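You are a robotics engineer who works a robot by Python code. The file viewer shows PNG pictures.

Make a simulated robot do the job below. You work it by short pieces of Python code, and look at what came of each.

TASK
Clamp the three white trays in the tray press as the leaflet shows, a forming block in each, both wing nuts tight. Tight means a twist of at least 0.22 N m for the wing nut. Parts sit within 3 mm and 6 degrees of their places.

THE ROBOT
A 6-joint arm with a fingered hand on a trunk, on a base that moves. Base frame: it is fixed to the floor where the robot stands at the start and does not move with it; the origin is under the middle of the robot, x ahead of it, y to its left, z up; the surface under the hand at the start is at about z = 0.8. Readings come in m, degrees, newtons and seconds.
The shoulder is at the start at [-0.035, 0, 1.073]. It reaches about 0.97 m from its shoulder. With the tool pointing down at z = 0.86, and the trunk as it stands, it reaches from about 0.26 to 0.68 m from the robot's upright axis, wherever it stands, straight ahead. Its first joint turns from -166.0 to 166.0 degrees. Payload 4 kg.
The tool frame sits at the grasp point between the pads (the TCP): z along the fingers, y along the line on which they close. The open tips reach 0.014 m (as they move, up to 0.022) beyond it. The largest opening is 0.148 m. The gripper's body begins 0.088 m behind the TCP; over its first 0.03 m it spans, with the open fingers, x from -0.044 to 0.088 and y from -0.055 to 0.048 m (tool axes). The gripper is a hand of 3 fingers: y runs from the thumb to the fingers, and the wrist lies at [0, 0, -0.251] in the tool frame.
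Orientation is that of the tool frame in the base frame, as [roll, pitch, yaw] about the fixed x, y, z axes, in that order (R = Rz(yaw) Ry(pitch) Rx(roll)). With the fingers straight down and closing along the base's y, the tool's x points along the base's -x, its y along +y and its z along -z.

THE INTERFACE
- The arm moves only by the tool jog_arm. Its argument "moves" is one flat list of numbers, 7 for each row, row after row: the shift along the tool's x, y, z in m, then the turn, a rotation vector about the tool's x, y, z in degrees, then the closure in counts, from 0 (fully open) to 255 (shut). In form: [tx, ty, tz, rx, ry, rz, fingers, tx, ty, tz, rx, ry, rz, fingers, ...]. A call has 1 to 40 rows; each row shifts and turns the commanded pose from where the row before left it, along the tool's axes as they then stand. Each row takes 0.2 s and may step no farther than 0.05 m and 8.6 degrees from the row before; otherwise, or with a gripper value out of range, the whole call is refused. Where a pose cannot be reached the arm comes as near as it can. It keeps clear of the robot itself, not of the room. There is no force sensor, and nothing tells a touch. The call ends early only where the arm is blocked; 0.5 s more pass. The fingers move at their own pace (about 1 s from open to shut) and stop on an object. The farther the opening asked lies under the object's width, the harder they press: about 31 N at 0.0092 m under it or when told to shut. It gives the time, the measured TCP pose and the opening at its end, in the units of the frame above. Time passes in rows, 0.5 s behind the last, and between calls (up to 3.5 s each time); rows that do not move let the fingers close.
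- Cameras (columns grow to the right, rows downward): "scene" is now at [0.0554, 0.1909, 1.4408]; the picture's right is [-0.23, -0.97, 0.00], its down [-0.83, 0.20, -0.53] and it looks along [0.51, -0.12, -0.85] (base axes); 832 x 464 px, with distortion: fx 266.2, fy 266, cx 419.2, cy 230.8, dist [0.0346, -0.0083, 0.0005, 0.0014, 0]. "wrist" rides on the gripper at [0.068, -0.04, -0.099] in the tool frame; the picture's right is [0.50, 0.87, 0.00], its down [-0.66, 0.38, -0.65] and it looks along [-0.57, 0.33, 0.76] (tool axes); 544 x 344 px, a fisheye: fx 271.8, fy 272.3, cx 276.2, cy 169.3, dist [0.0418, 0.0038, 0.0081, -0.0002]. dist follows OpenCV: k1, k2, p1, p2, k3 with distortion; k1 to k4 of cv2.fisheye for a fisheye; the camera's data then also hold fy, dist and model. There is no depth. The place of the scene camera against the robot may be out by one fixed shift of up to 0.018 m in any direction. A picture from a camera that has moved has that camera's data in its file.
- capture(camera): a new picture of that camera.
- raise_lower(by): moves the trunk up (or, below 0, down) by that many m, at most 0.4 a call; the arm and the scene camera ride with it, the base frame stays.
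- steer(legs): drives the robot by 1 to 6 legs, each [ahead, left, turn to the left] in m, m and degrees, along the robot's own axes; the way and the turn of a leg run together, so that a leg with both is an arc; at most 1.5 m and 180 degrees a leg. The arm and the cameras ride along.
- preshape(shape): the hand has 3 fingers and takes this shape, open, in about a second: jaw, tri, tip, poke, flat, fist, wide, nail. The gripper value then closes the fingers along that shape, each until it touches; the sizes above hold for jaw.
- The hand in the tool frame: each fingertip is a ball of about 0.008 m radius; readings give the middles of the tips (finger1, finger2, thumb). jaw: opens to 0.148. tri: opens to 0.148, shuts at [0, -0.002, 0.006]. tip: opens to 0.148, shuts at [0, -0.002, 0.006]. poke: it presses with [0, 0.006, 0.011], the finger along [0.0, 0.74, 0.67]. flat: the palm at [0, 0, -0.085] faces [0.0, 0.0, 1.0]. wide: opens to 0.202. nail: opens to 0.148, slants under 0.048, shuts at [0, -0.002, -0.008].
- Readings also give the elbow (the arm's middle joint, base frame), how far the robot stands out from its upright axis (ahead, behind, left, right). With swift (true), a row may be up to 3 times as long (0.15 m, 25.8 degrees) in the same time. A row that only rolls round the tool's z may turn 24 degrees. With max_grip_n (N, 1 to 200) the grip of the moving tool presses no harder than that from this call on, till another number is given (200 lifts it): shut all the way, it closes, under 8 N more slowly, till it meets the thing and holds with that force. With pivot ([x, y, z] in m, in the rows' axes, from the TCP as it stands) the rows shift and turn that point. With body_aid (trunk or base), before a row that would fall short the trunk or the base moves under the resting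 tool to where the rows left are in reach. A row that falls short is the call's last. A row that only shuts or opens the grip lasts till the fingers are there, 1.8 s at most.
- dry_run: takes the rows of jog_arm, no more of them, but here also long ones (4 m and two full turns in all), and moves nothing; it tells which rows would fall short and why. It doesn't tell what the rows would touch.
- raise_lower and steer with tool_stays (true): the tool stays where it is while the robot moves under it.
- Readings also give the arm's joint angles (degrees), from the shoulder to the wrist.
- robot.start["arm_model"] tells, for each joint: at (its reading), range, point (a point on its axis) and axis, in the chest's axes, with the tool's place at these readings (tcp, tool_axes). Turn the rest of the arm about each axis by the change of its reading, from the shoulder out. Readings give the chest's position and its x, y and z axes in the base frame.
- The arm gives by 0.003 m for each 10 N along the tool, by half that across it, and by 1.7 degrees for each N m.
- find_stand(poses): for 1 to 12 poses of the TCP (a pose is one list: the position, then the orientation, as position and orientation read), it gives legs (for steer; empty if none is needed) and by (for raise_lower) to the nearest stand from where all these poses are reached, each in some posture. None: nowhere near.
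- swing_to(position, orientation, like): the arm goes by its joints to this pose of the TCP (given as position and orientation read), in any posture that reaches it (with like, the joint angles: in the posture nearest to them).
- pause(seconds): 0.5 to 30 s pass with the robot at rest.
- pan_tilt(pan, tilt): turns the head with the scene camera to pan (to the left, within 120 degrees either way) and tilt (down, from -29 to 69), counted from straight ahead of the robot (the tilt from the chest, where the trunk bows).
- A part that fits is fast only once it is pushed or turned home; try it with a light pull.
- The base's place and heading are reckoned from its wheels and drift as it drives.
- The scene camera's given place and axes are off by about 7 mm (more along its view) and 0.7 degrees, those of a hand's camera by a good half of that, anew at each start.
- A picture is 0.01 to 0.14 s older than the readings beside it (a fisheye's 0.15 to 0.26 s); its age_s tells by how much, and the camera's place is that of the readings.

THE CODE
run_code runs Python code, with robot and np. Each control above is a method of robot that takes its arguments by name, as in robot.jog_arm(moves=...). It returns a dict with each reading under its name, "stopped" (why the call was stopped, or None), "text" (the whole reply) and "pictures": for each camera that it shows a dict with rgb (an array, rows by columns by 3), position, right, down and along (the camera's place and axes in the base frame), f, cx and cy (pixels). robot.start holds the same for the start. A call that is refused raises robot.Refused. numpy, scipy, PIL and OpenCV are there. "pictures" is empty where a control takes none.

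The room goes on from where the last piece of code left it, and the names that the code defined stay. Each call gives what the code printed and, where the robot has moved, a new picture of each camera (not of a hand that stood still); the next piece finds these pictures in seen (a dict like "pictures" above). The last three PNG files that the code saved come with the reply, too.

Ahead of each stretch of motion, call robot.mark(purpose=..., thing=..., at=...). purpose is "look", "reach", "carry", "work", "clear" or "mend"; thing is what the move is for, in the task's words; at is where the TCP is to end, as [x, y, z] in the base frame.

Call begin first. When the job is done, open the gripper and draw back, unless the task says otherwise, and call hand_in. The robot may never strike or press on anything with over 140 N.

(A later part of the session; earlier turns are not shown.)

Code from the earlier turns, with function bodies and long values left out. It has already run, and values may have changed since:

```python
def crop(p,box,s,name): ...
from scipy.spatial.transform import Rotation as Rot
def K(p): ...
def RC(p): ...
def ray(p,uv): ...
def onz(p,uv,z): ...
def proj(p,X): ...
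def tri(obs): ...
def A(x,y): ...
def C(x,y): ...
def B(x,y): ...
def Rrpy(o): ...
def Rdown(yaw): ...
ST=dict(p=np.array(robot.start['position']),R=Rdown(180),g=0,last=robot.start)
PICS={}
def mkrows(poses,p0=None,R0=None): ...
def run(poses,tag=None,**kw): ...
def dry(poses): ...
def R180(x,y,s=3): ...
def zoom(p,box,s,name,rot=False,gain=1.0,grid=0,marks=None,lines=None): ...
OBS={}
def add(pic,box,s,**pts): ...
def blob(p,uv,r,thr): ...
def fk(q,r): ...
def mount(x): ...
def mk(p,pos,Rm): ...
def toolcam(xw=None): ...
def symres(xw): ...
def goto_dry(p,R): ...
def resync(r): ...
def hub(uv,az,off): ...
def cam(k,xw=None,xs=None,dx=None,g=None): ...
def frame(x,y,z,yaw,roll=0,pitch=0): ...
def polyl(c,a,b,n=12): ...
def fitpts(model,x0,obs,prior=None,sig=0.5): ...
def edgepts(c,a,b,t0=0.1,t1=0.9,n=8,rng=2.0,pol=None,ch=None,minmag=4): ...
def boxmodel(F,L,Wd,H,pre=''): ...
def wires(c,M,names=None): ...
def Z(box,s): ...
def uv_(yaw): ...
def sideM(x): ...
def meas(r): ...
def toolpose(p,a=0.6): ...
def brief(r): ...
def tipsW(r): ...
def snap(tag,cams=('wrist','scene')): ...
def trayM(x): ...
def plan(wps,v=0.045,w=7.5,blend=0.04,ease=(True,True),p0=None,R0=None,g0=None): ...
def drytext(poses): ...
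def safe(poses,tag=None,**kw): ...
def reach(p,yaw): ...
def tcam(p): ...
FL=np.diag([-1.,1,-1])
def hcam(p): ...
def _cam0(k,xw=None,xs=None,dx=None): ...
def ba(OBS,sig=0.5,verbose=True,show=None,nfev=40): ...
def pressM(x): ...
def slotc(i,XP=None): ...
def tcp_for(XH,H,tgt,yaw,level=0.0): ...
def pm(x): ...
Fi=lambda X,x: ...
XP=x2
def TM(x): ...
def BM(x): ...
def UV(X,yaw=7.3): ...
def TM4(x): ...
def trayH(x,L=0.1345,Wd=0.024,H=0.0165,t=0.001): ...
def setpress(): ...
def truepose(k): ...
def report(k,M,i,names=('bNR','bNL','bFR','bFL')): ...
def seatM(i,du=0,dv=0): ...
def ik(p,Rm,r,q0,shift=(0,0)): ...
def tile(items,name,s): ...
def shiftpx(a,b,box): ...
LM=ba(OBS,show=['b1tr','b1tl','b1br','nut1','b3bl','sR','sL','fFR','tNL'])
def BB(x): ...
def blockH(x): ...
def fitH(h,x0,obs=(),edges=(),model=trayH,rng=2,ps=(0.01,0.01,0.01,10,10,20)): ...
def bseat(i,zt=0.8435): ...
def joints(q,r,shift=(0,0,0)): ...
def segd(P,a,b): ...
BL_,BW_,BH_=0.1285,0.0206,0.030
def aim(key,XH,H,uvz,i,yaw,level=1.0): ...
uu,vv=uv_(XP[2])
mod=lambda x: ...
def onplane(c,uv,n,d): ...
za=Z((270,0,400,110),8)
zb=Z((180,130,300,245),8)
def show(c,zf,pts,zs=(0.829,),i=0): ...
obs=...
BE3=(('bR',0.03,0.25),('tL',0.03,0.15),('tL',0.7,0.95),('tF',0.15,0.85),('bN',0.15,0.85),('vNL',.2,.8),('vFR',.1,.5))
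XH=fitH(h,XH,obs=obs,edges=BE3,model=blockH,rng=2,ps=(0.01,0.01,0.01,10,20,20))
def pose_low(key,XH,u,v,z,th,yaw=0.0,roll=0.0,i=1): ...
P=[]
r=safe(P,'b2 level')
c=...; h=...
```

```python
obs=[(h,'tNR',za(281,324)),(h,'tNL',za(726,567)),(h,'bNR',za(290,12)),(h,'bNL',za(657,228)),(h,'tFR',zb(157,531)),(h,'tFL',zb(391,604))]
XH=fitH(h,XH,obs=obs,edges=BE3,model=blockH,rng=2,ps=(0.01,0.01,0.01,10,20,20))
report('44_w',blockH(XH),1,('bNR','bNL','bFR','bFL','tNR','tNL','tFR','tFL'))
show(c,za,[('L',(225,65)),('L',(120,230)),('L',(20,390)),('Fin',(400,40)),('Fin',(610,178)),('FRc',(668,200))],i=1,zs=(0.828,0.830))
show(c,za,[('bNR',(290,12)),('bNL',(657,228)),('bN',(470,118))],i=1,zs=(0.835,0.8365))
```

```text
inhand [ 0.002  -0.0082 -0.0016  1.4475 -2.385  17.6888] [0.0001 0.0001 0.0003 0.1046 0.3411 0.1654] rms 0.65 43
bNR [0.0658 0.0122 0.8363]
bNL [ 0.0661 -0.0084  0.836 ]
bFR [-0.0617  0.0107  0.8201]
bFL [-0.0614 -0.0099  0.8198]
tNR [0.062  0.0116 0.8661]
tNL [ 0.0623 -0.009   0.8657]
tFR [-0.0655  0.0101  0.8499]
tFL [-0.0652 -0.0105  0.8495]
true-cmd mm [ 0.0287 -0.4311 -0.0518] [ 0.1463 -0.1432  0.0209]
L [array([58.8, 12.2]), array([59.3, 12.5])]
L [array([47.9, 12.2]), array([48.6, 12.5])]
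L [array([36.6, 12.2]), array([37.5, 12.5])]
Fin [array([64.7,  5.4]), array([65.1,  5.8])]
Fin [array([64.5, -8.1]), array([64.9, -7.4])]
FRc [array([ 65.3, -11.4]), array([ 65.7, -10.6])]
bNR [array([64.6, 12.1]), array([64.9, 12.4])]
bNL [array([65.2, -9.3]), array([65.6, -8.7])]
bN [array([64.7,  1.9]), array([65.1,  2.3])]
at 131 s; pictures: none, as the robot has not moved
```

```python
P=[]
for u,z,th in ((-0.0634,0.821,6.2),(-0.0642,0.8215,4.6),(-0.0644,0.8215,3.2),(-0.0645,0.8205,1.8),(-0.0645,0.818,0.6),(-0.0645,0.8158,0),(-0.0645,0.8146,0),(-0.0645,0.8146,0)):
    p,R=pose_low('44_w',XH,u,0.0007,z,th,0,0);P.append((p,R,255));print(p-ST['p'],R.as_euler('xyz',degrees=True))
r=safe(P,'b2 in')
if r:
    snap('45');h=hcam(PICS['45_w']);c=cam('45_w')
    zoom(h,(120,0,430,290),3.5,'a.png',gain=1.4,lines=wires(c,bseat(1,0.8448),['tR','tL','tN','tF'])+wires(c,bseat(0,0.8448),['tR','tL','tN','tF'])+wires(c,bseat(-1,0.8448),['tR','tL','tN','tF']),marks=[proj(c,LM['sL']),proj(c,LM['svL'])])
    zoom(h,(270,0,400,110),8,'b.png',gain=1.5,grid=10)
    zoom(cam('45_s'),(425,225,535,335),9,'c.png',gain=1.4)
```

```text
[-0.0013 -0.      0.0001] [177.1511  11.5635   4.7015]
[-0.001  -0.     -0.0012] [177.0868  13.1623   4.6841]
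[-0.0003  0.0001 -0.0028] [177.0298  14.5612   4.6673]
[ 0.0004  0.0002 -0.0053] [176.9719  15.9601   4.649 ]
[ 0.0011  0.0003 -0.0092] [176.9216  17.1591   4.6319]
[ 0.0014  0.0003 -0.0121] [176.8962  17.7586   4.623 ]
[ 0.0014  0.0003 -0.0133] [176.8962  17.7586   4.623 ]
[ 0.0014  0.0003 -0.0133] [176.8962  17.7586   4.623 ]
t 132.7 stop None pos [0.2559 0.4796 0.8459] ori [176.9  17.7   4.7] open 0.0256 q [-26.5, 26.0, 0.0, 113.7, 8.7, 46.5, 129.4]
   err mm [ 0.4 -0.1 -0. ] deg [ 0.  -0.1  0.1] tips [[0.01, 0.0084, 0.0058], [-0.0144, 0.0076, 0.0048], [-0.0002, -0.024, 0.0062]] chest [0.0138, 0.1318, 1.0775]
at 133 s; pictures: scene, wrist, a.png, b.png, c.png
```

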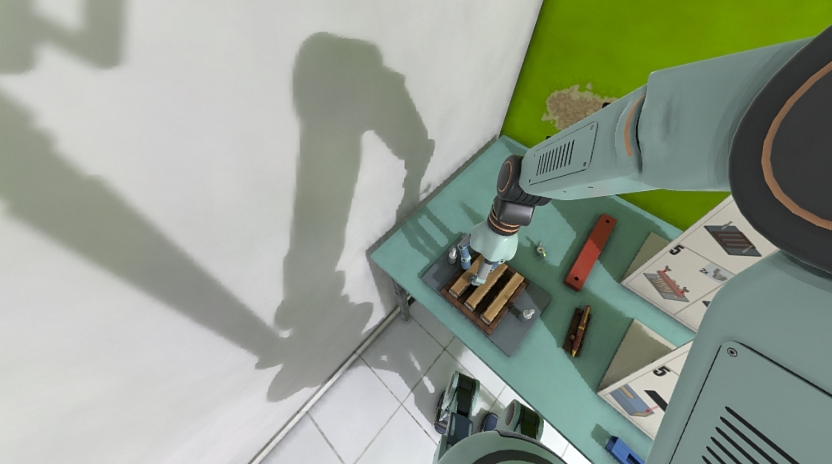

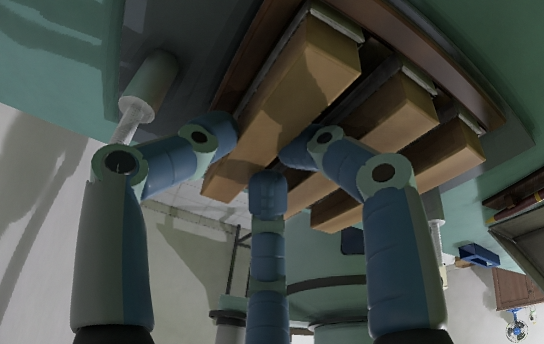

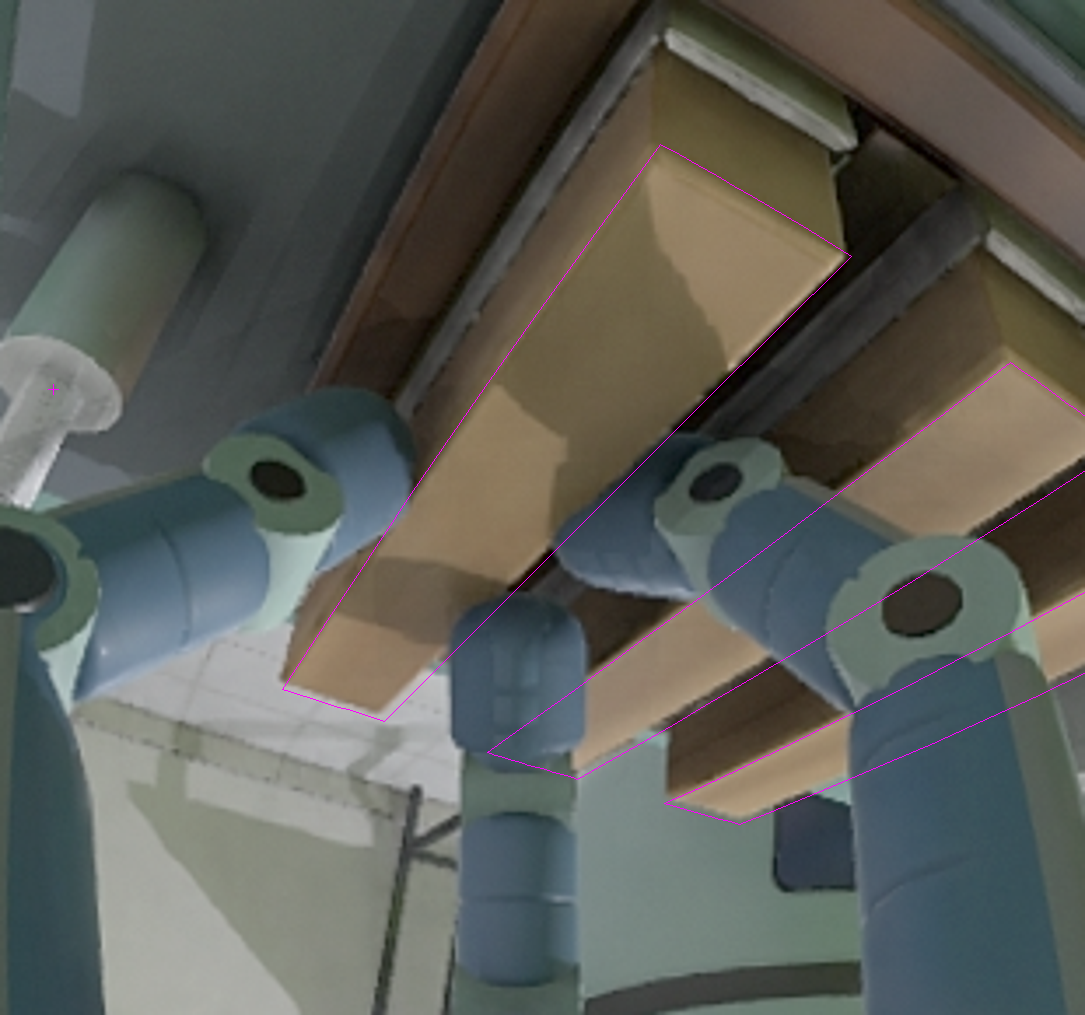

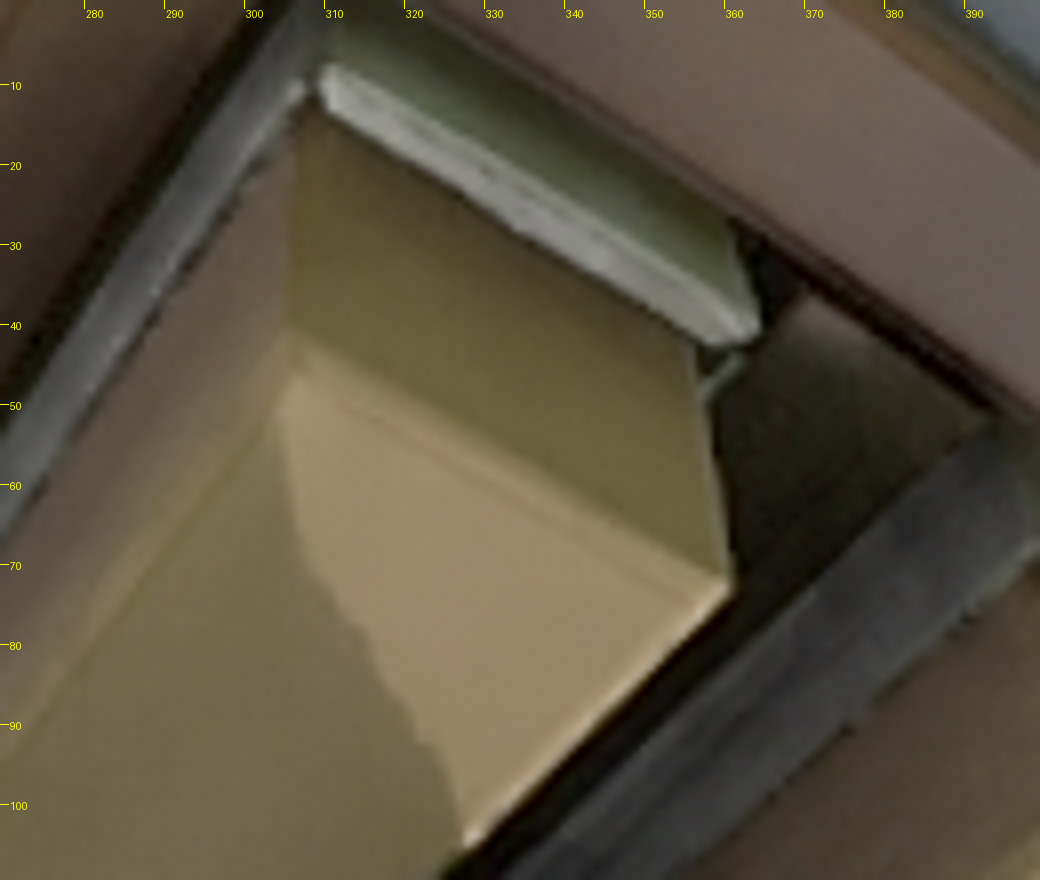

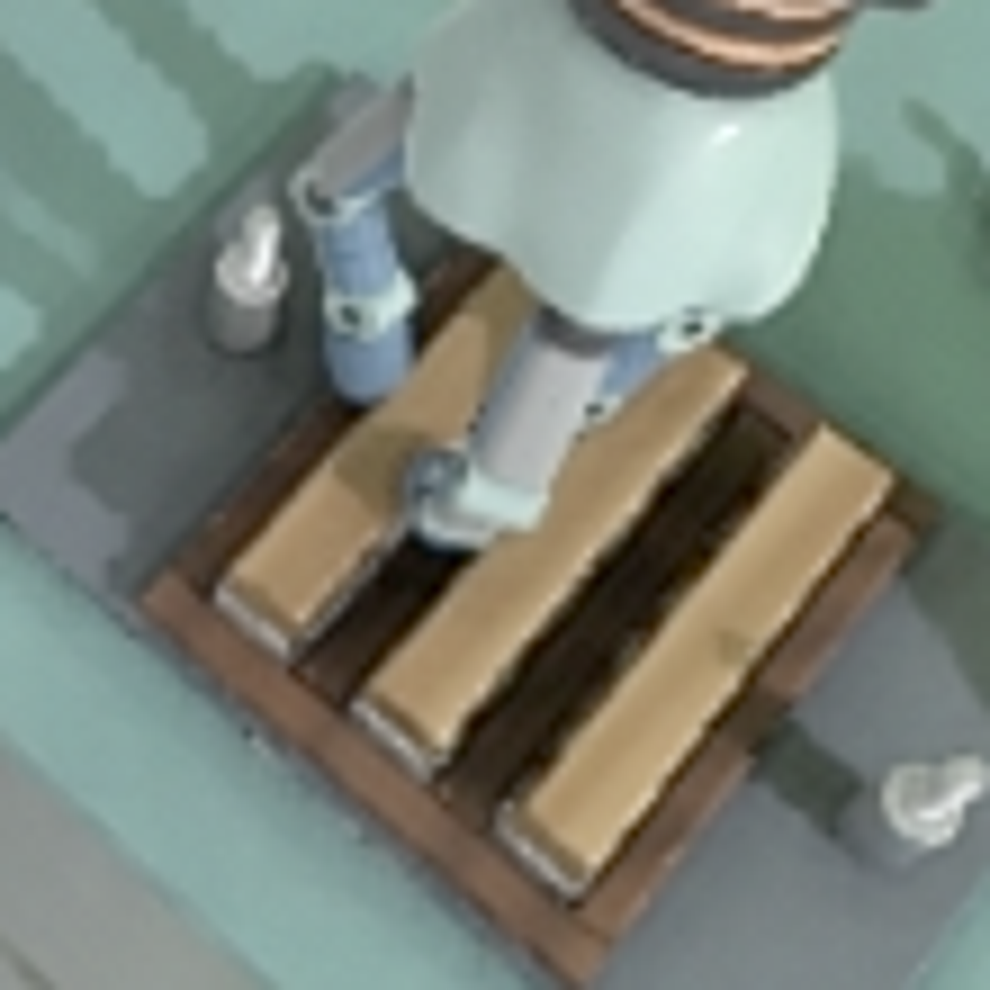

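```python
p0=ST['p'].copy();R0=ST['R']
bc=(LM['hN']+LM['hF'])/2;d=LM['hF']-LM['hN'];byaw=np.degrees(np.arctan2(d[1],d[0]));print(bc,byaw,np.linalg.norm(d))
Rg=Rdown(byaw);yv=Rg.apply([0,1,0])
pg=np.array([bc[0],bc[1],0.8178])+0.0085*yv
pa=p0+0.0010*vv
robot.mark(purpose='clear',thing='forming block',at=[round(float(x),4) for x in pa+[0.012,0,0.055]])
P1=[(p0,R0,190),(pa,R0,190)]+plan([(pa+[0.003,0,0.022],None,None,0.012),(pa+[0.012,0,0.055],R0*Rot.from_rotvec([0,0,0]),None,0.025)],p0=pa,g0=190,blend=0.012,ease=(True,False))
r=safe(P1,'b2 clear')
robot.mark(purpose='reach',thing='red bar',at=[round(float(x),4) for x in pg])
P=plan([((0.33,0.46,0.935),Rot.from_euler('xyz',[179,10,7],degrees=True),110),(pg+[-0.03,0.01,0.10],Rg,None),(pg+[0,0,0.045],Rg,None,0.025)],ease=(False,True));P+=[P[-1]]
r=safe(P,'to bar')
if r:
    snap('46');c=cam('46_w')
    zoom(c,(0,0,544,344),2,'a.png',gain=1.2,marks=[proj(c,LM[k]) for k in ('hN','hF','barNR','barbNR','barbNL','nut1','sR','sL')])
    zoom(cam('46_s'),(405,190,635,360),4.5,'b.png',gain=1.3)
```

```text
[0.5323 0.3402 0.8177] 10.948904346495791 0.20091618086835633
t 135.0 stop None pos [0.2672 0.4799 0.9012] ori [177.   17.6   4.7] open 0.0376 q [-25.9, 20.3, 0.0, 111.2, 7.7, 54.5, 130.4]
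   err mm [-0.2 -0.8  0.2] deg [ 0.1 -0.1  0.1] tips [[0.0237, 0.0134, 0.0063], [-0.0232, 0.0133, 0.0059], [0.0004, -0.0272, 0.0059]] chest [0.0139, 0.132, 1.0775]
t 137.4 stop None pos [0.534  0.3318 0.8632] ori [179.9   0.1  10.8] open 0.0837 q [4.0, 29.1, 0.0, 98.2, 0.9, 43.1, 99.4]
   err mm [ 0.1 -0.   0.4] deg [-0.1  0.1 -0.2] tips [[0.0439, 0.0254, 0.006], [-0.0433, 0.0249, 0.0059], [-0.0005, -0.05, 0.0059]] chest [0.0138, 0.1319, 1.0775]
at 137 s; pictures: scene, wrist, a.png, b.png
```

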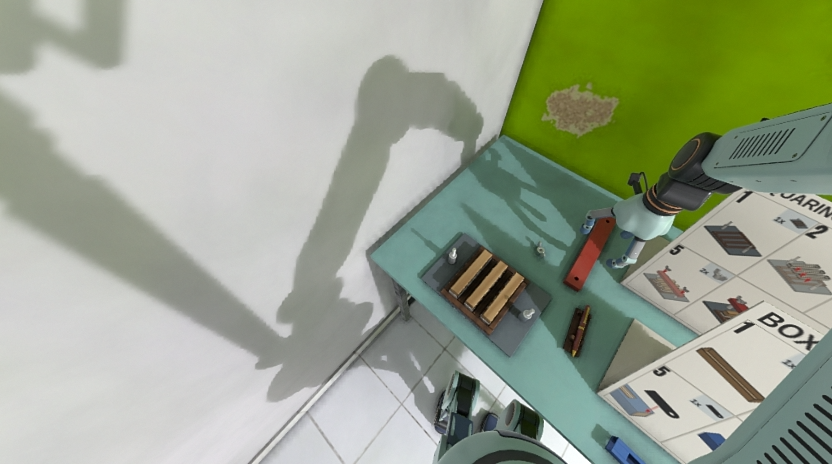

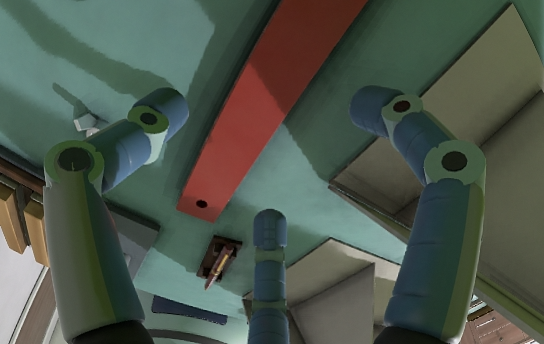

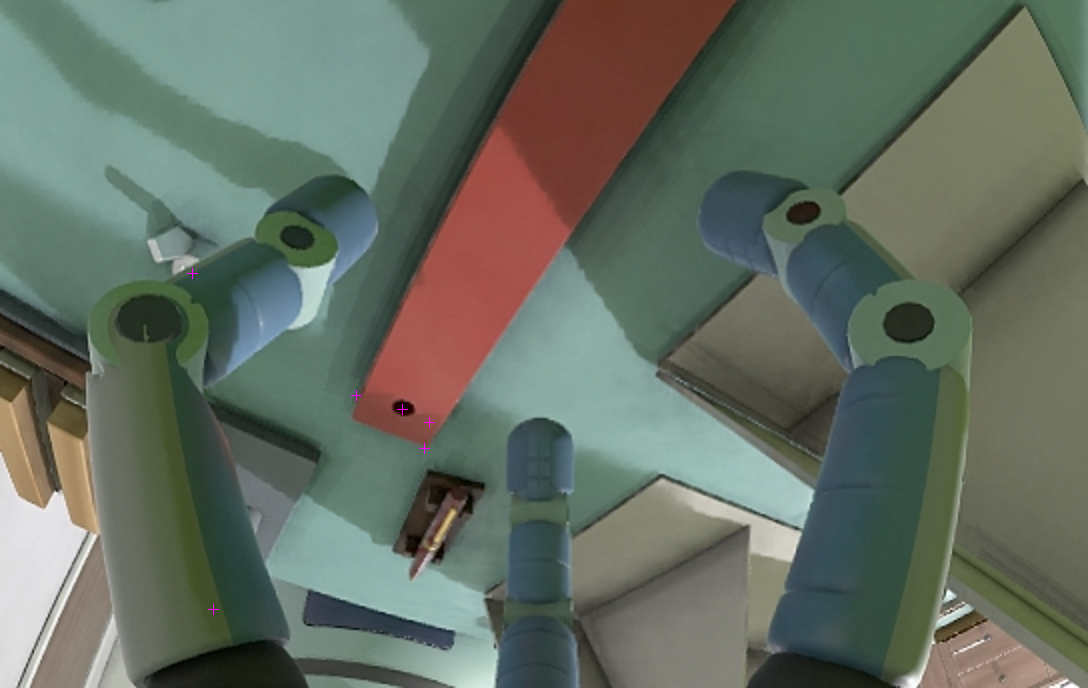

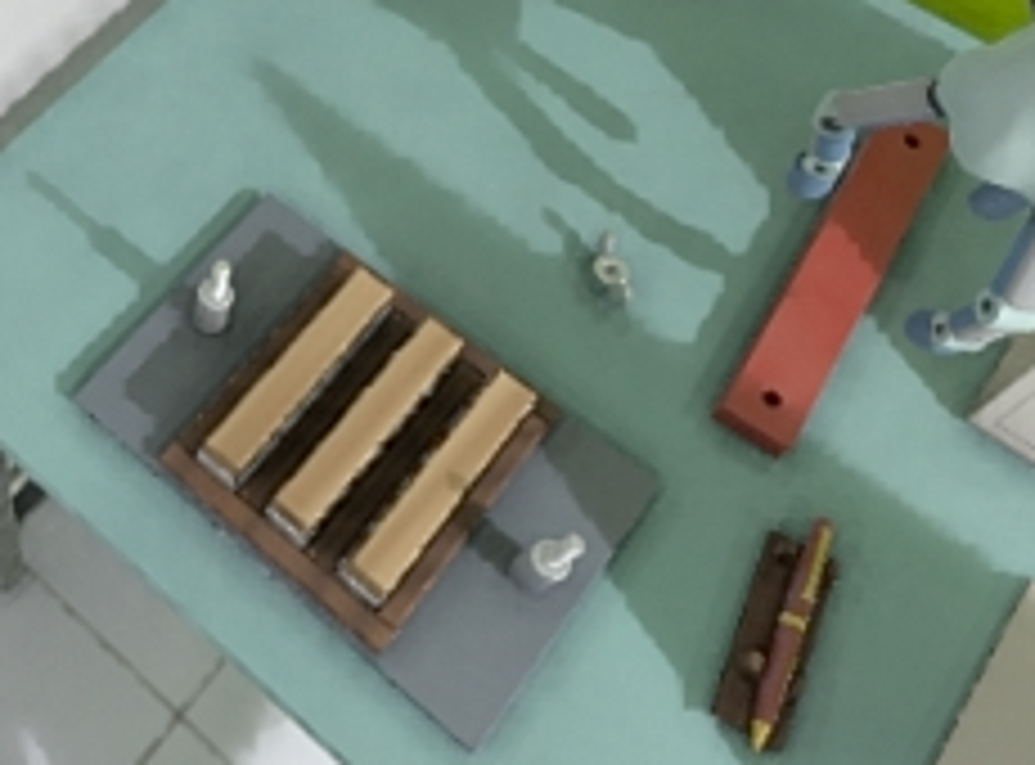

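```python
def barmodel(F,L,W,H,hs):
    M=boxmodel(F,L,W,H);M['hN']=F([-hs,0,0]);M['hF']=F([hs,0,0]);return M
def BARW(x): return barmodel(frame(x[0],x[1],x[2],x[3]),x[4],x[5],x[6],x[7])
xb=np.array([bc[0],bc[1],0.8178,byaw,0.236,0.036,0.015,0.1])
for k,nm in (('39_w','a.png'),('27b_w','b.png'),('40_w','c.png')):
    cc=cam(k);zoom(cc,(0,0,544,344),2,nm,gain=1.3,lines=wires(cc,BARW(xb)),marks=[proj(cc,BARW(xb)[n]) for n in ('hN','hF')])
print({k:list(v.keys()) for k,v in OBS.items() if k in ('hN','hF','sR','sL','svR','svL','nut1','nut2')})
```

```text
{'hF': ['0_s', '2_s', '3_s', '0_w', '11_s', '13_w'], 'hN': ['0_s', '2_s', '3_s', '0_w', '12_w', '11_s', '15_w'], 'nut1': ['0_s', '2_s', '3_s', '0_w', '11_s', '27_w', '26_w', '24_w'], 'sR': ['0_s', '3_s', '0_w', '12_w', '11_s', '15_w', '18_w'], 'sL': ['0_s', '3_s', '11_s', '13_w', '15_w', '14_w', '18_w'], 'nut2': ['2_w', '3_w', '5_w', '4_w', '6_w', '11_w', '16_w'], 'svR': ['12_w', '11_s', '0_w', '3_s', '0_s', '15_w', '18_w', '26_w'], 'svL': ['13_w', '3_s', '11_s', '0_s', '15_w', '14_w', '18_w']}
at 137 s; pictures: a.png, b.png, c.png
```

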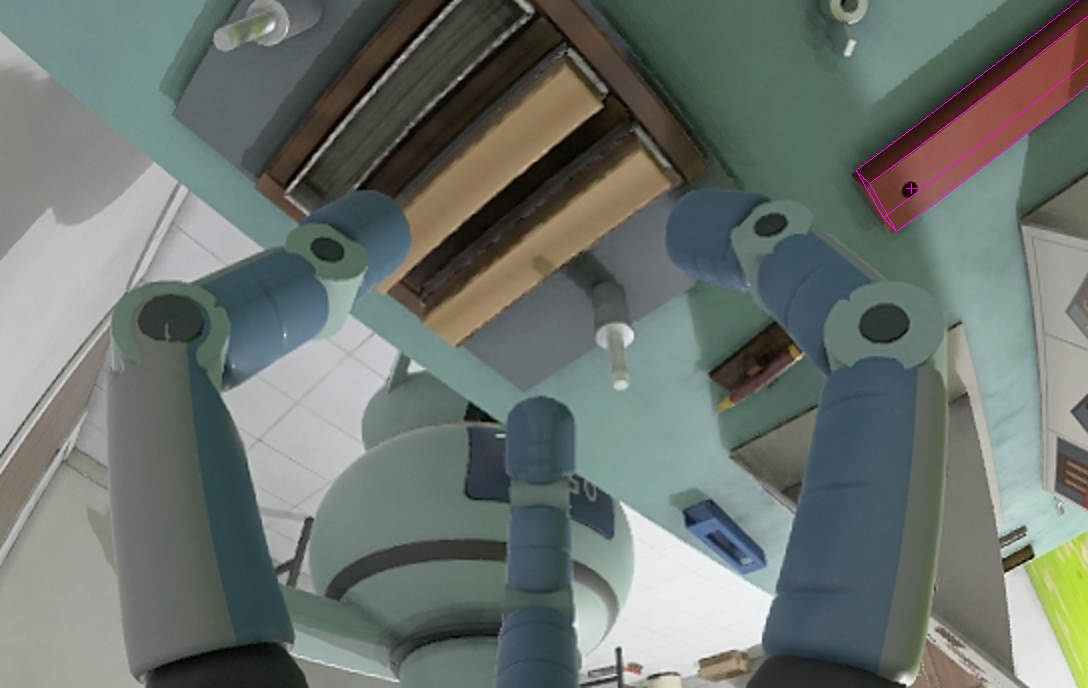

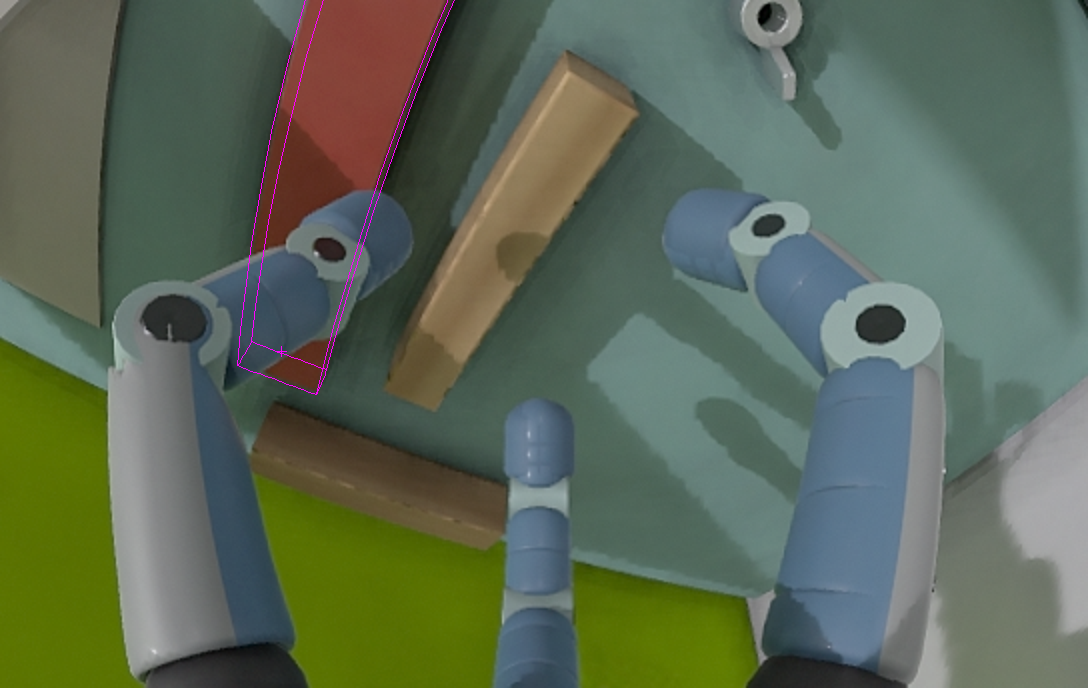

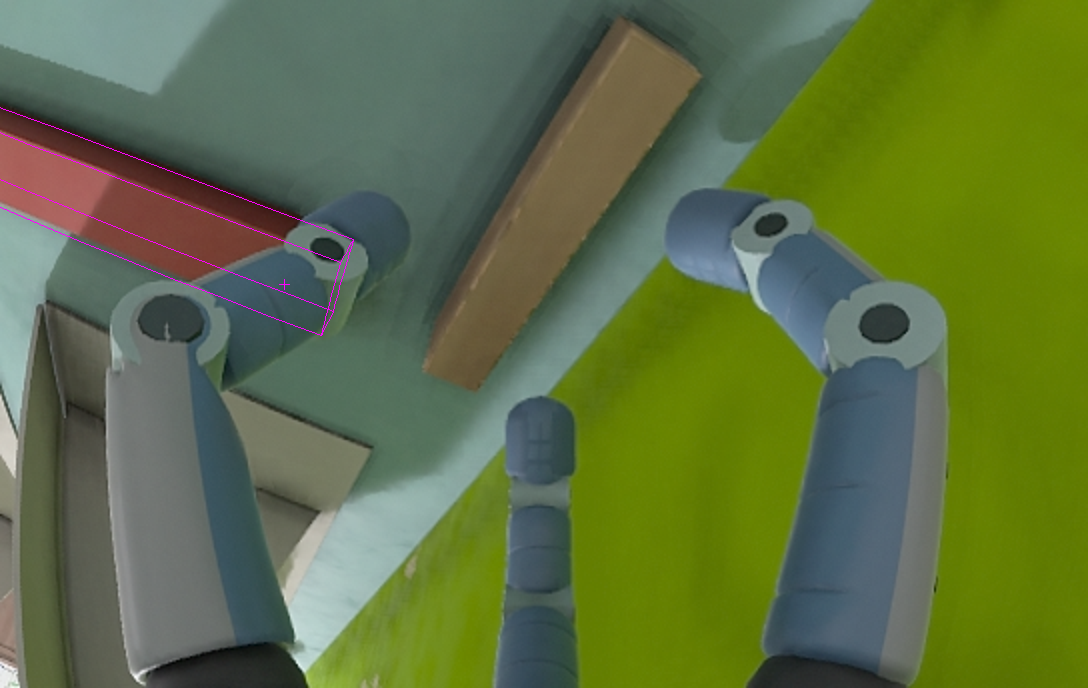

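```python
def holec(c,uv,rad=7):
    u0,v0=int(round(uv[0])),int(round(uv[1]));a=c['rgb'][v0-rad:v0+rad+1,u0-rad:u0+rad+1,0].astype(float)
    bg=np.median(np.r_[a[0],a[-1],a[:,0],a[:,-1]]);lo=np.percentile(a,3);w=np.clip((bg-a)/(bg-lo),0,1);w[w<0.15]=0
    yy,xx=np.mgrid[-rad:rad+1,-rad:rad+1];return np.array([u0+(w*xx).sum()/w.sum(),v0+(w*yy).sum()/w.sum()]),w.sum()
E={'46_w':[('tN',.15,.85),('tR',.02,.7),('tL',.02,.3),('bL',.55,.75)],
   '39_w':[('tN',.2,.8),('tR',.03,.5),('bL',.03,.5),('tL',.03,.5)],
   '40_w':[('tR',.3,.8),('bL',.35,.9),('tL',.35,.85)],
   '27b_w':[('tR',.25,.55),('tL',.25,.55),('tF',.6,.9)]}
x=xb.copy()
for it in range(3):
    M=BARW(x);ob=[];tg=[]
    for k,es in E.items():
        cc=cam(k)
        for n,a,b in es:
            pts=edgepts(cc,*M[n],t0=a,t1=b,n=5,rng=2.5,ch=[1,-1,0] if not(n=='tL' and k in('39_w','40_w')) else None);ob+=[(cc,n,u) for u in pts];tg+=[(k,n)]*len(pts)
    for k in ('46_w','39_w'):
        cc=cam(k);u,ar=holec(cc,proj(cc,M['hN']),8);ob.append((cc,'hN',u));tg+=[(k,'hN')]*2
        if it==2:
            e=np.array([proj(cc,M['hN']+d_)-proj(cc,M['hN']) for d_ in ([.001,0,0],[0,.001,0])]);print(k,'hole dia mm',2*np.sqrt(ar/abs(np.linalg.det(e))/np.pi))
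    x,sd,res=fitpts(BARW,x,ob,prior=(xb,[.01,.01,.003,2,.01,.01,.003,0.0003]))
print(x,sd)
for t in dict.fromkeys(tg): print(t,np.round([r_ for r_,t_ in zip(res,tg) if t_==t],1))
XBAR=x
c=cam('46_w');zoom(c,(165,170,245,235),12,'a.png',gain=1.3,lines=wires(c,BARW(x),['tN','tR','tL']),marks=[proj(c,BARW(x)['hN'])])
c=cam('43_w')
def circ(c,P,r,n=40): return proj(c,np.array([P+r*np.array([np.cos(t),np.sin(t),0]) for t in np.linspace(0,2*np.pi,n)]))
zoom(c,(110,30,210,130),9,'b.png',gain=1.3,lines=[circ(c,LM['sL'],0.004),circ(c,LM['svL'],0.009),circ(c,LM['svL'],0.004)])
c=cam('39_w');zoom(c,(430,70,490,125),14,'c.png',gain=1.5,lines=[circ(c,BARW(x)['hN'],0.0045)])
```

```text
46_w hole dia mm 9.187312053936347
39_w hole dia mm 10.22597141289697
[ 0.5309  0.3395  0.8159 11.0976  0.2406  0.0357  0.0154  0.1003] [0.0002 0.0001 0.0002 0.108  0.0005 0.0002 0.0005 0.0004]
('46_w', 'tN') [0.1 0.2 0.1 0.2 0.3]
('46_w', 'tR') [-0.1 -0.   0.1  0.2  0.4]
('46_w', 'tL') [-0.5 -0.8 -0.7 -0.7 -0.9]
('46_w', 'bL') [1.5 0.8 0.9 1.1]
('39_w', 'tN') [ 0.  -0.  -0.  -0.  -0.1]
('39_w', 'tR') [0.7 0.7 0.7 0.6 0.7]
('39_w', 'bL') [0.5 0.5 0.5 0.6 0.6]
('39_w', 'tL') [0.5 0.8 0.8 0.8 0.8]
('40_w', 'tR') [-0.6 -0.7 -0.6]
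('40_w', 'bL') [-0.6 -0.5 -0.4 -0.4 -0.4]
('40_w', 'tL') [-0.2 -0.2 -0.6 -0.3]
('27b_w', 'tR') [-0.5 -0.3 -0.3]
('27b_w', 'tL') [-0.1 -0.1 -0. ]
('27b_w', 'tF') [0.  0.2 0.2 0.1 0.1]
('46_w', 'hN') [ 0.1 -0.1]
('39_w', 'hN') [ 0.5 -0.8]
at 137 s; pictures: a.png, b.png, c.png
```

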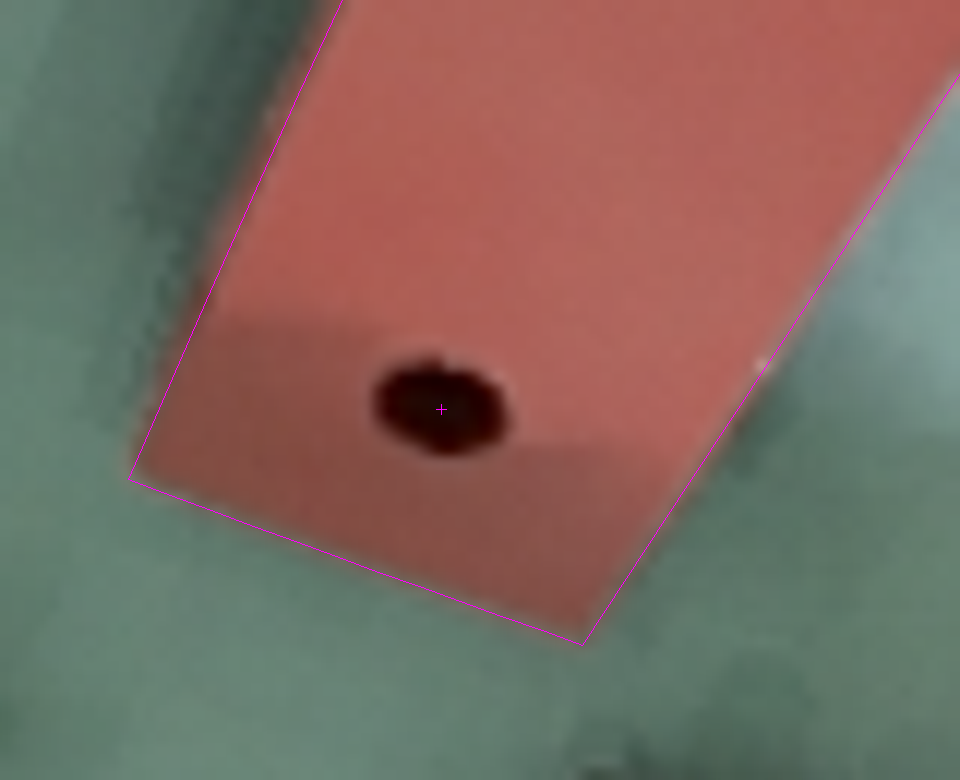

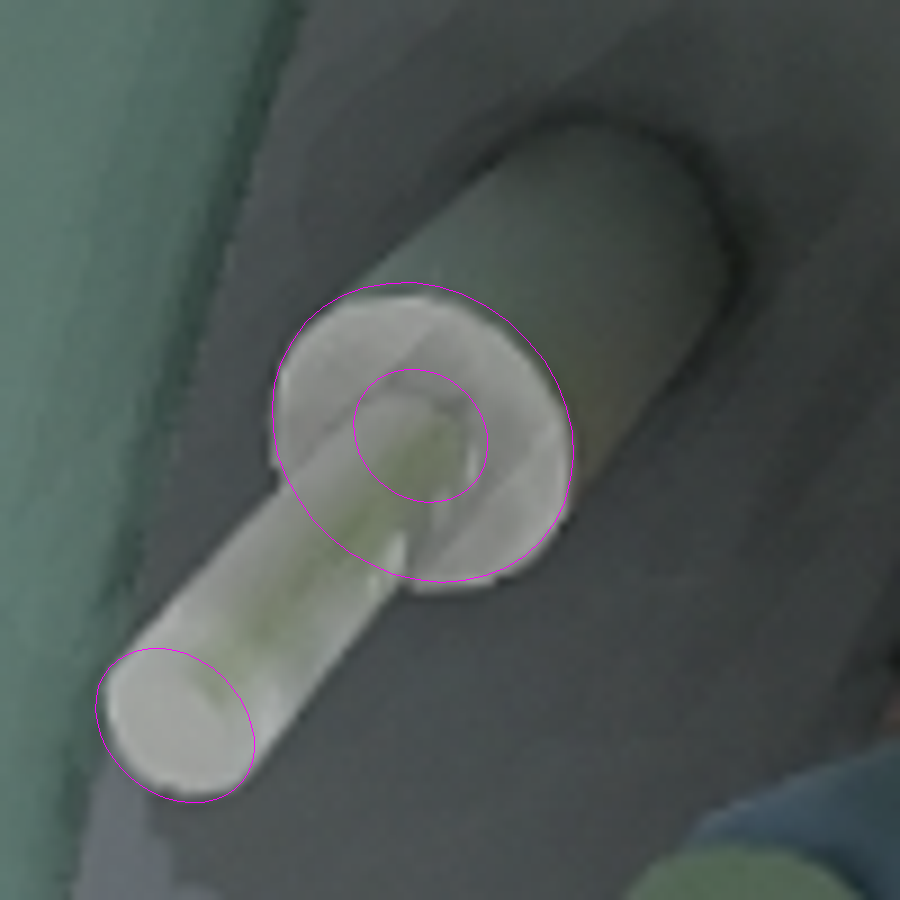

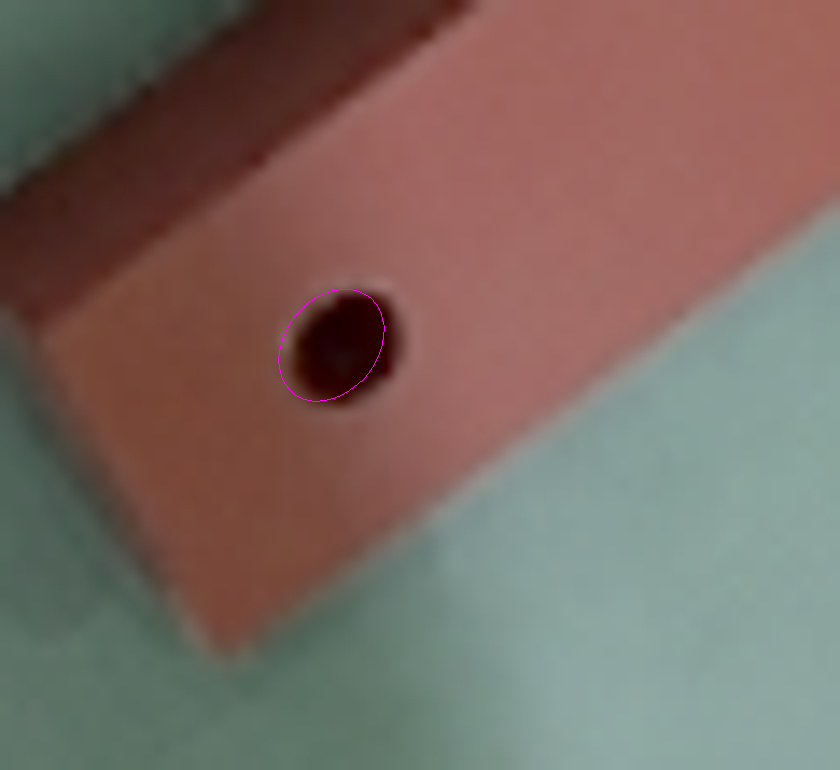

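```python
Rg=Rdown(XBAR[3]);yv=Rg.apply([0,1,0])
pg=np.array([XBAR[0],XBAR[1],0.8172])+0.0087*yv
P=plan([(pg+[0,0,0.012],Rg,None,0.02),(pg,Rg,None,0.008)],ease=(False,True),blend=0.002)
P+=[(pg,Rg,178)]
r=safe(P,'grip bar',max_grip_n=16)
AL,AW,AH,AS=0.2405,0.036,0.015,0.1
def barH(x): return barmodel(frame(*x[:6]),AL,AW,AH,AS)
if r:
    snap('47');h=hcam(PICS['47_w'])
    zoom(h,(130,0,420,290),3.5,'a.png',gain=1.2,lines=wires(h,barH([0,-0.0087,0,0,0,0])),marks=[proj(h,barH([0,-0.0087,0,0,0,0])['hF'])])
```

```text
t 140.0 stop None pos [0.5323 0.3305 0.817 ] ori [-180.    -0.1   11.3] open 0.0447 q [4.0, 33.7, 0.0, 99.0, 1.1, 37.5, 98.7]
   err mm [-0.2 -0.4 -0.2] deg [ 0.  -0.1  0.2] tips [[0.0156, 0.0137, 0.0029], [-0.016, 0.0137, 0.0024], [0.0007, -0.032, 0.0058]] chest [0.0138, 0.1319, 1.0775]
at 140 s; pictures: scene, wrist, a.png
```

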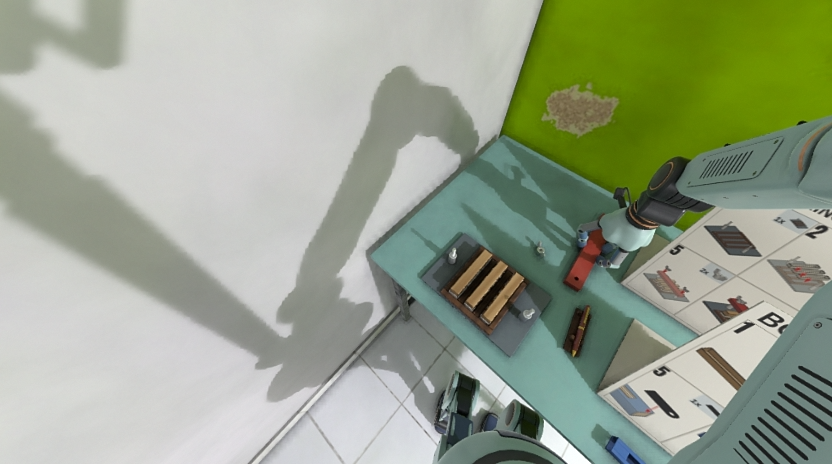

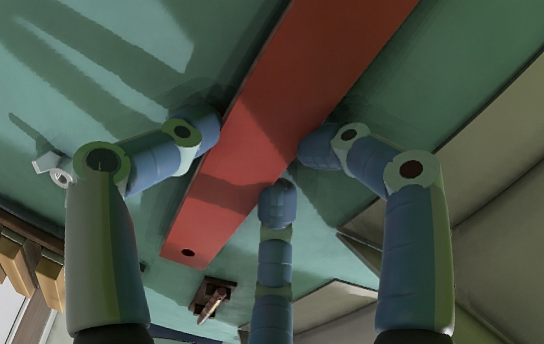

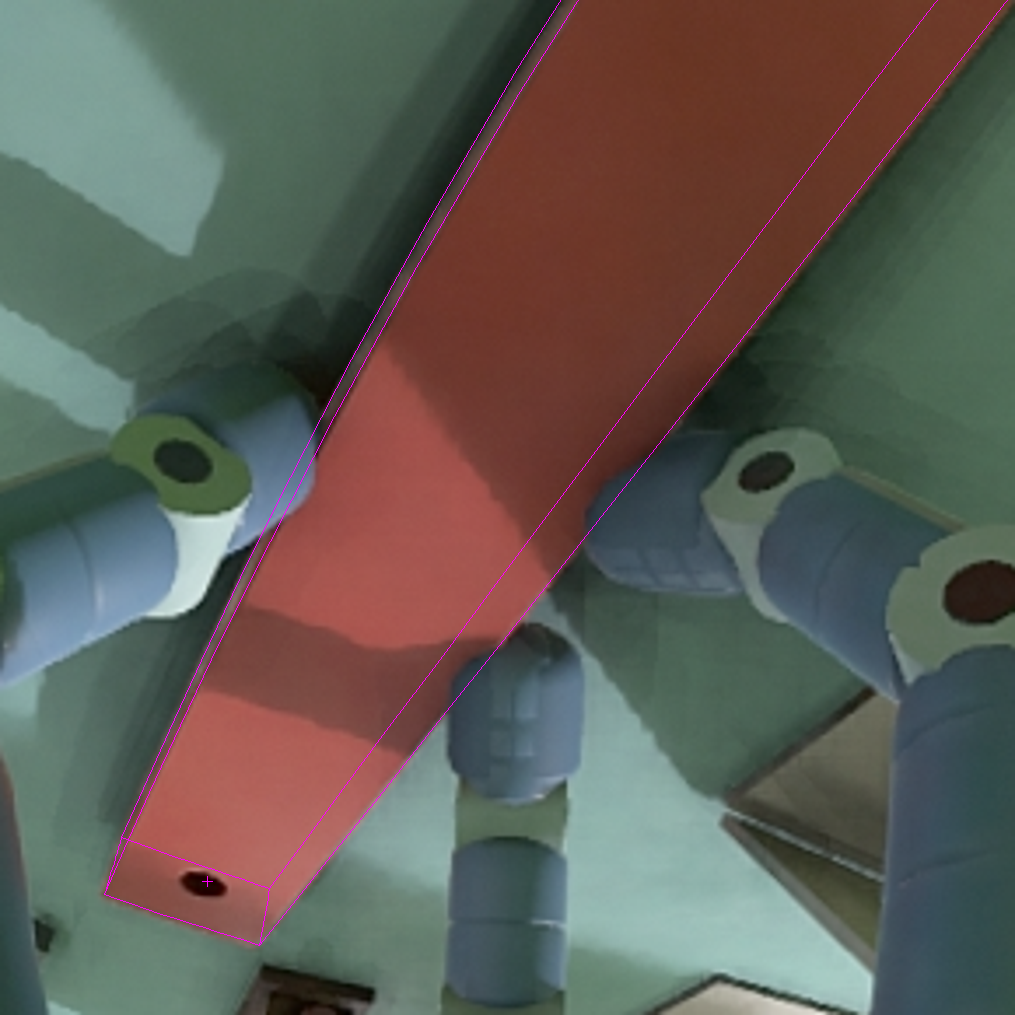

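```python
X47=fitH(h,[0,-0.0087,0,0,0,0],obs=[(h,'hF',holec(h,proj(h,barH([0,-0.0087,0,0,0,0])['hF']),9)[0])],edges=(('bR',0.2,0.4),('bR',0.65,0.95),('tL',0.25,0.4),('tL',0.7,0.97),('tF',.15,.85)),model=barH,rng=2.5,ps=(0.003,0.003,0.003,3,2,2))
cen=frame(XP[0],XP[1],0,XP[2])([0,0,0.8598])
robot.mark(purpose='carry',thing='red bar',at=[round(float(x),4) for x in cen])
p0=ST['p'].copy()
P=plan([(p0+[0,0,0.015],None,None,0.006)]);P+=[P[-1]]
r=safe(P,'lift bar');snap('48');h=hcam(PICS['48_w'])
zoom(h,(130,0,420,290),3.5,'a.png',gain=1.2,lines=wires(h,barH(X47)),marks=[proj(h,barH(X47)['hF'])])
```

```text
inhand [ 0.0016 -0.0088  0.0005 -0.2768  0.4361  0.0917] [0.002  0.0003 0.0005 0.1738 1.1207 0.4141] rms 0.29 24
t 141.5 stop None pos [0.5336 0.331  0.8324] ori [179.9  -0.1  11.3] open 0.0446 q [4.0, 32.1, 0.0, 98.9, 0.9, 39.3, 98.9]
   err mm [1.1 0.  0.2] deg [-0.1 -0.1  0.2] tips [[0.0255, 0.0154, 0.0062], [-0.0252, 0.0157, 0.0057], [0.0003, -0.0299, 0.0063]] chest [0.0138, 0.1319, 1.0775]
at 141 s; pictures: scene, wrist, a.png
```

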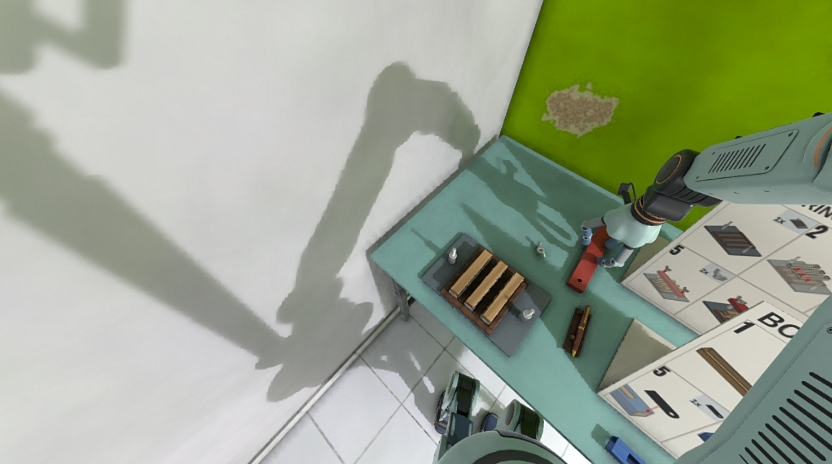

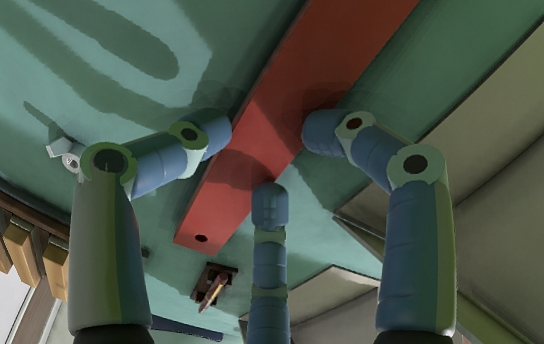

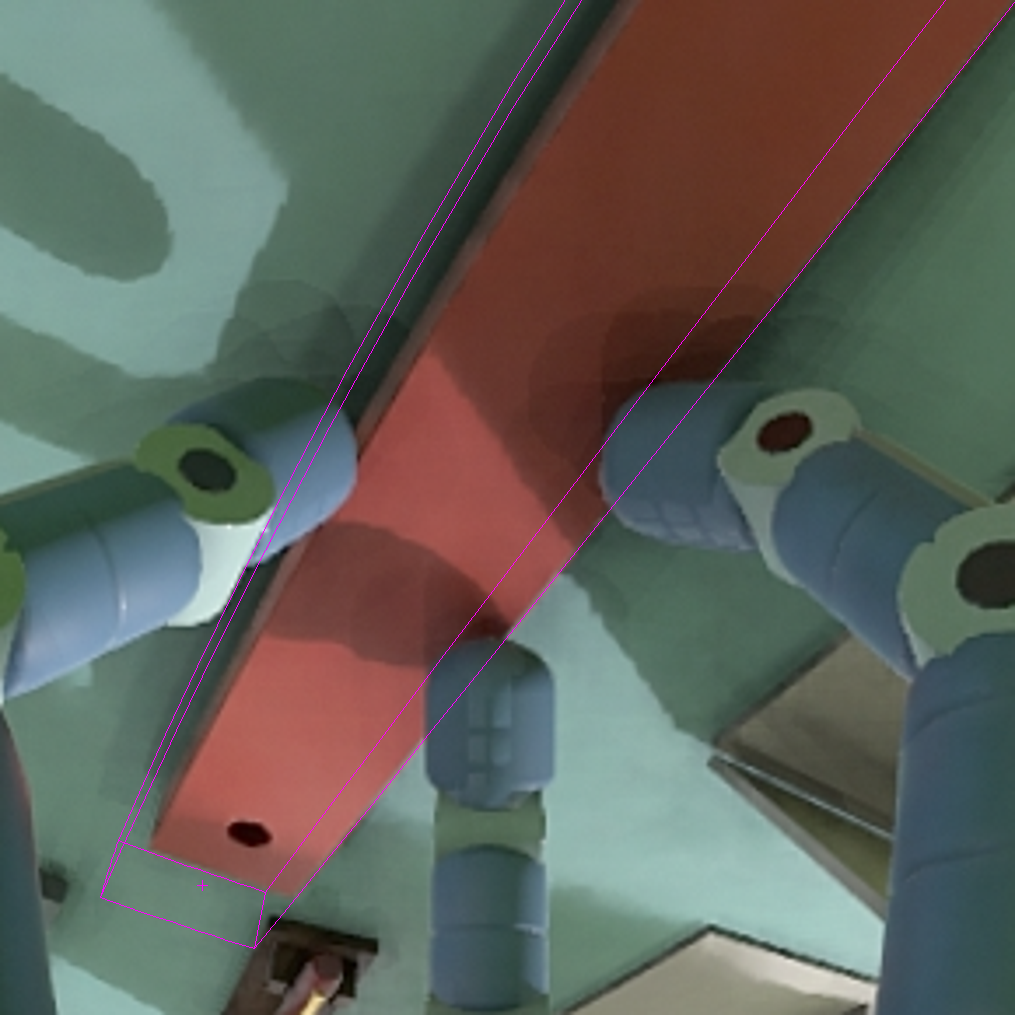

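```python
c=cam('48_w')
mod=lambda x: barmodel(frame(x[0],x[1],x[2],x[3]),AL,AW,AH,AS)
z48=Z((130,0,420,290),3.5)
uh=holec(c,z48(249,833),9)[0]
x=np.array([XBAR[0],XBAR[1]-0.004,0.817,XBAR[3]])
ob0=[(c,'hN',uh),(c,'tNR',z48(297,895)),(c,'tNL',z48(152,849)),(c,'tL',z48(428,345)),(c,'tR',z48(905,135))]
x,sd,res=fitpts(mod,x,ob0)
for it in range(3):
    M=mod(x);ob=list(ob0[:1])
    for n,a,b in (('tN',.15,.85),('tR',.02,.3),('tR',.62,.8),('bL',.02,.3),('bL',.62,.8)):
        ob+=[(c,n,u) for u in edgepts(c,*M[n],t0=a,t1=b,n=4,rng=2.5,ch=[1,-1,0])]
    x,sd,res=fitpts(mod,x,ob)
print(x,sd,np.round(res,1),XBAR[:4]);XB=x
print(truepose('48_w')[0]-ST['p'])
zoom(c,(130,0,420,290),3.5,'a.png',gain=1.2,lines=wires(c,mod(x)))
zoom(PICS['47_w'],(190,90,400,240),5,'b.png',gain=1.4)
```

```text
[ 0.5319  0.3321  0.8173 10.8112] [0.001  0.0004 0.0006 0.0958] [ 0.5 -1.6  0.2  0.2  0.2  0.2 -0.1  0.2  0.1  0.1  0.1 -0.1  0.  -0.
 -0.1  0. ] [ 0.5309  0.3395  0.8159 11.0976]
[0.0006 0.     0.0001]
at 141 s; pictures: a.png, b.png
```

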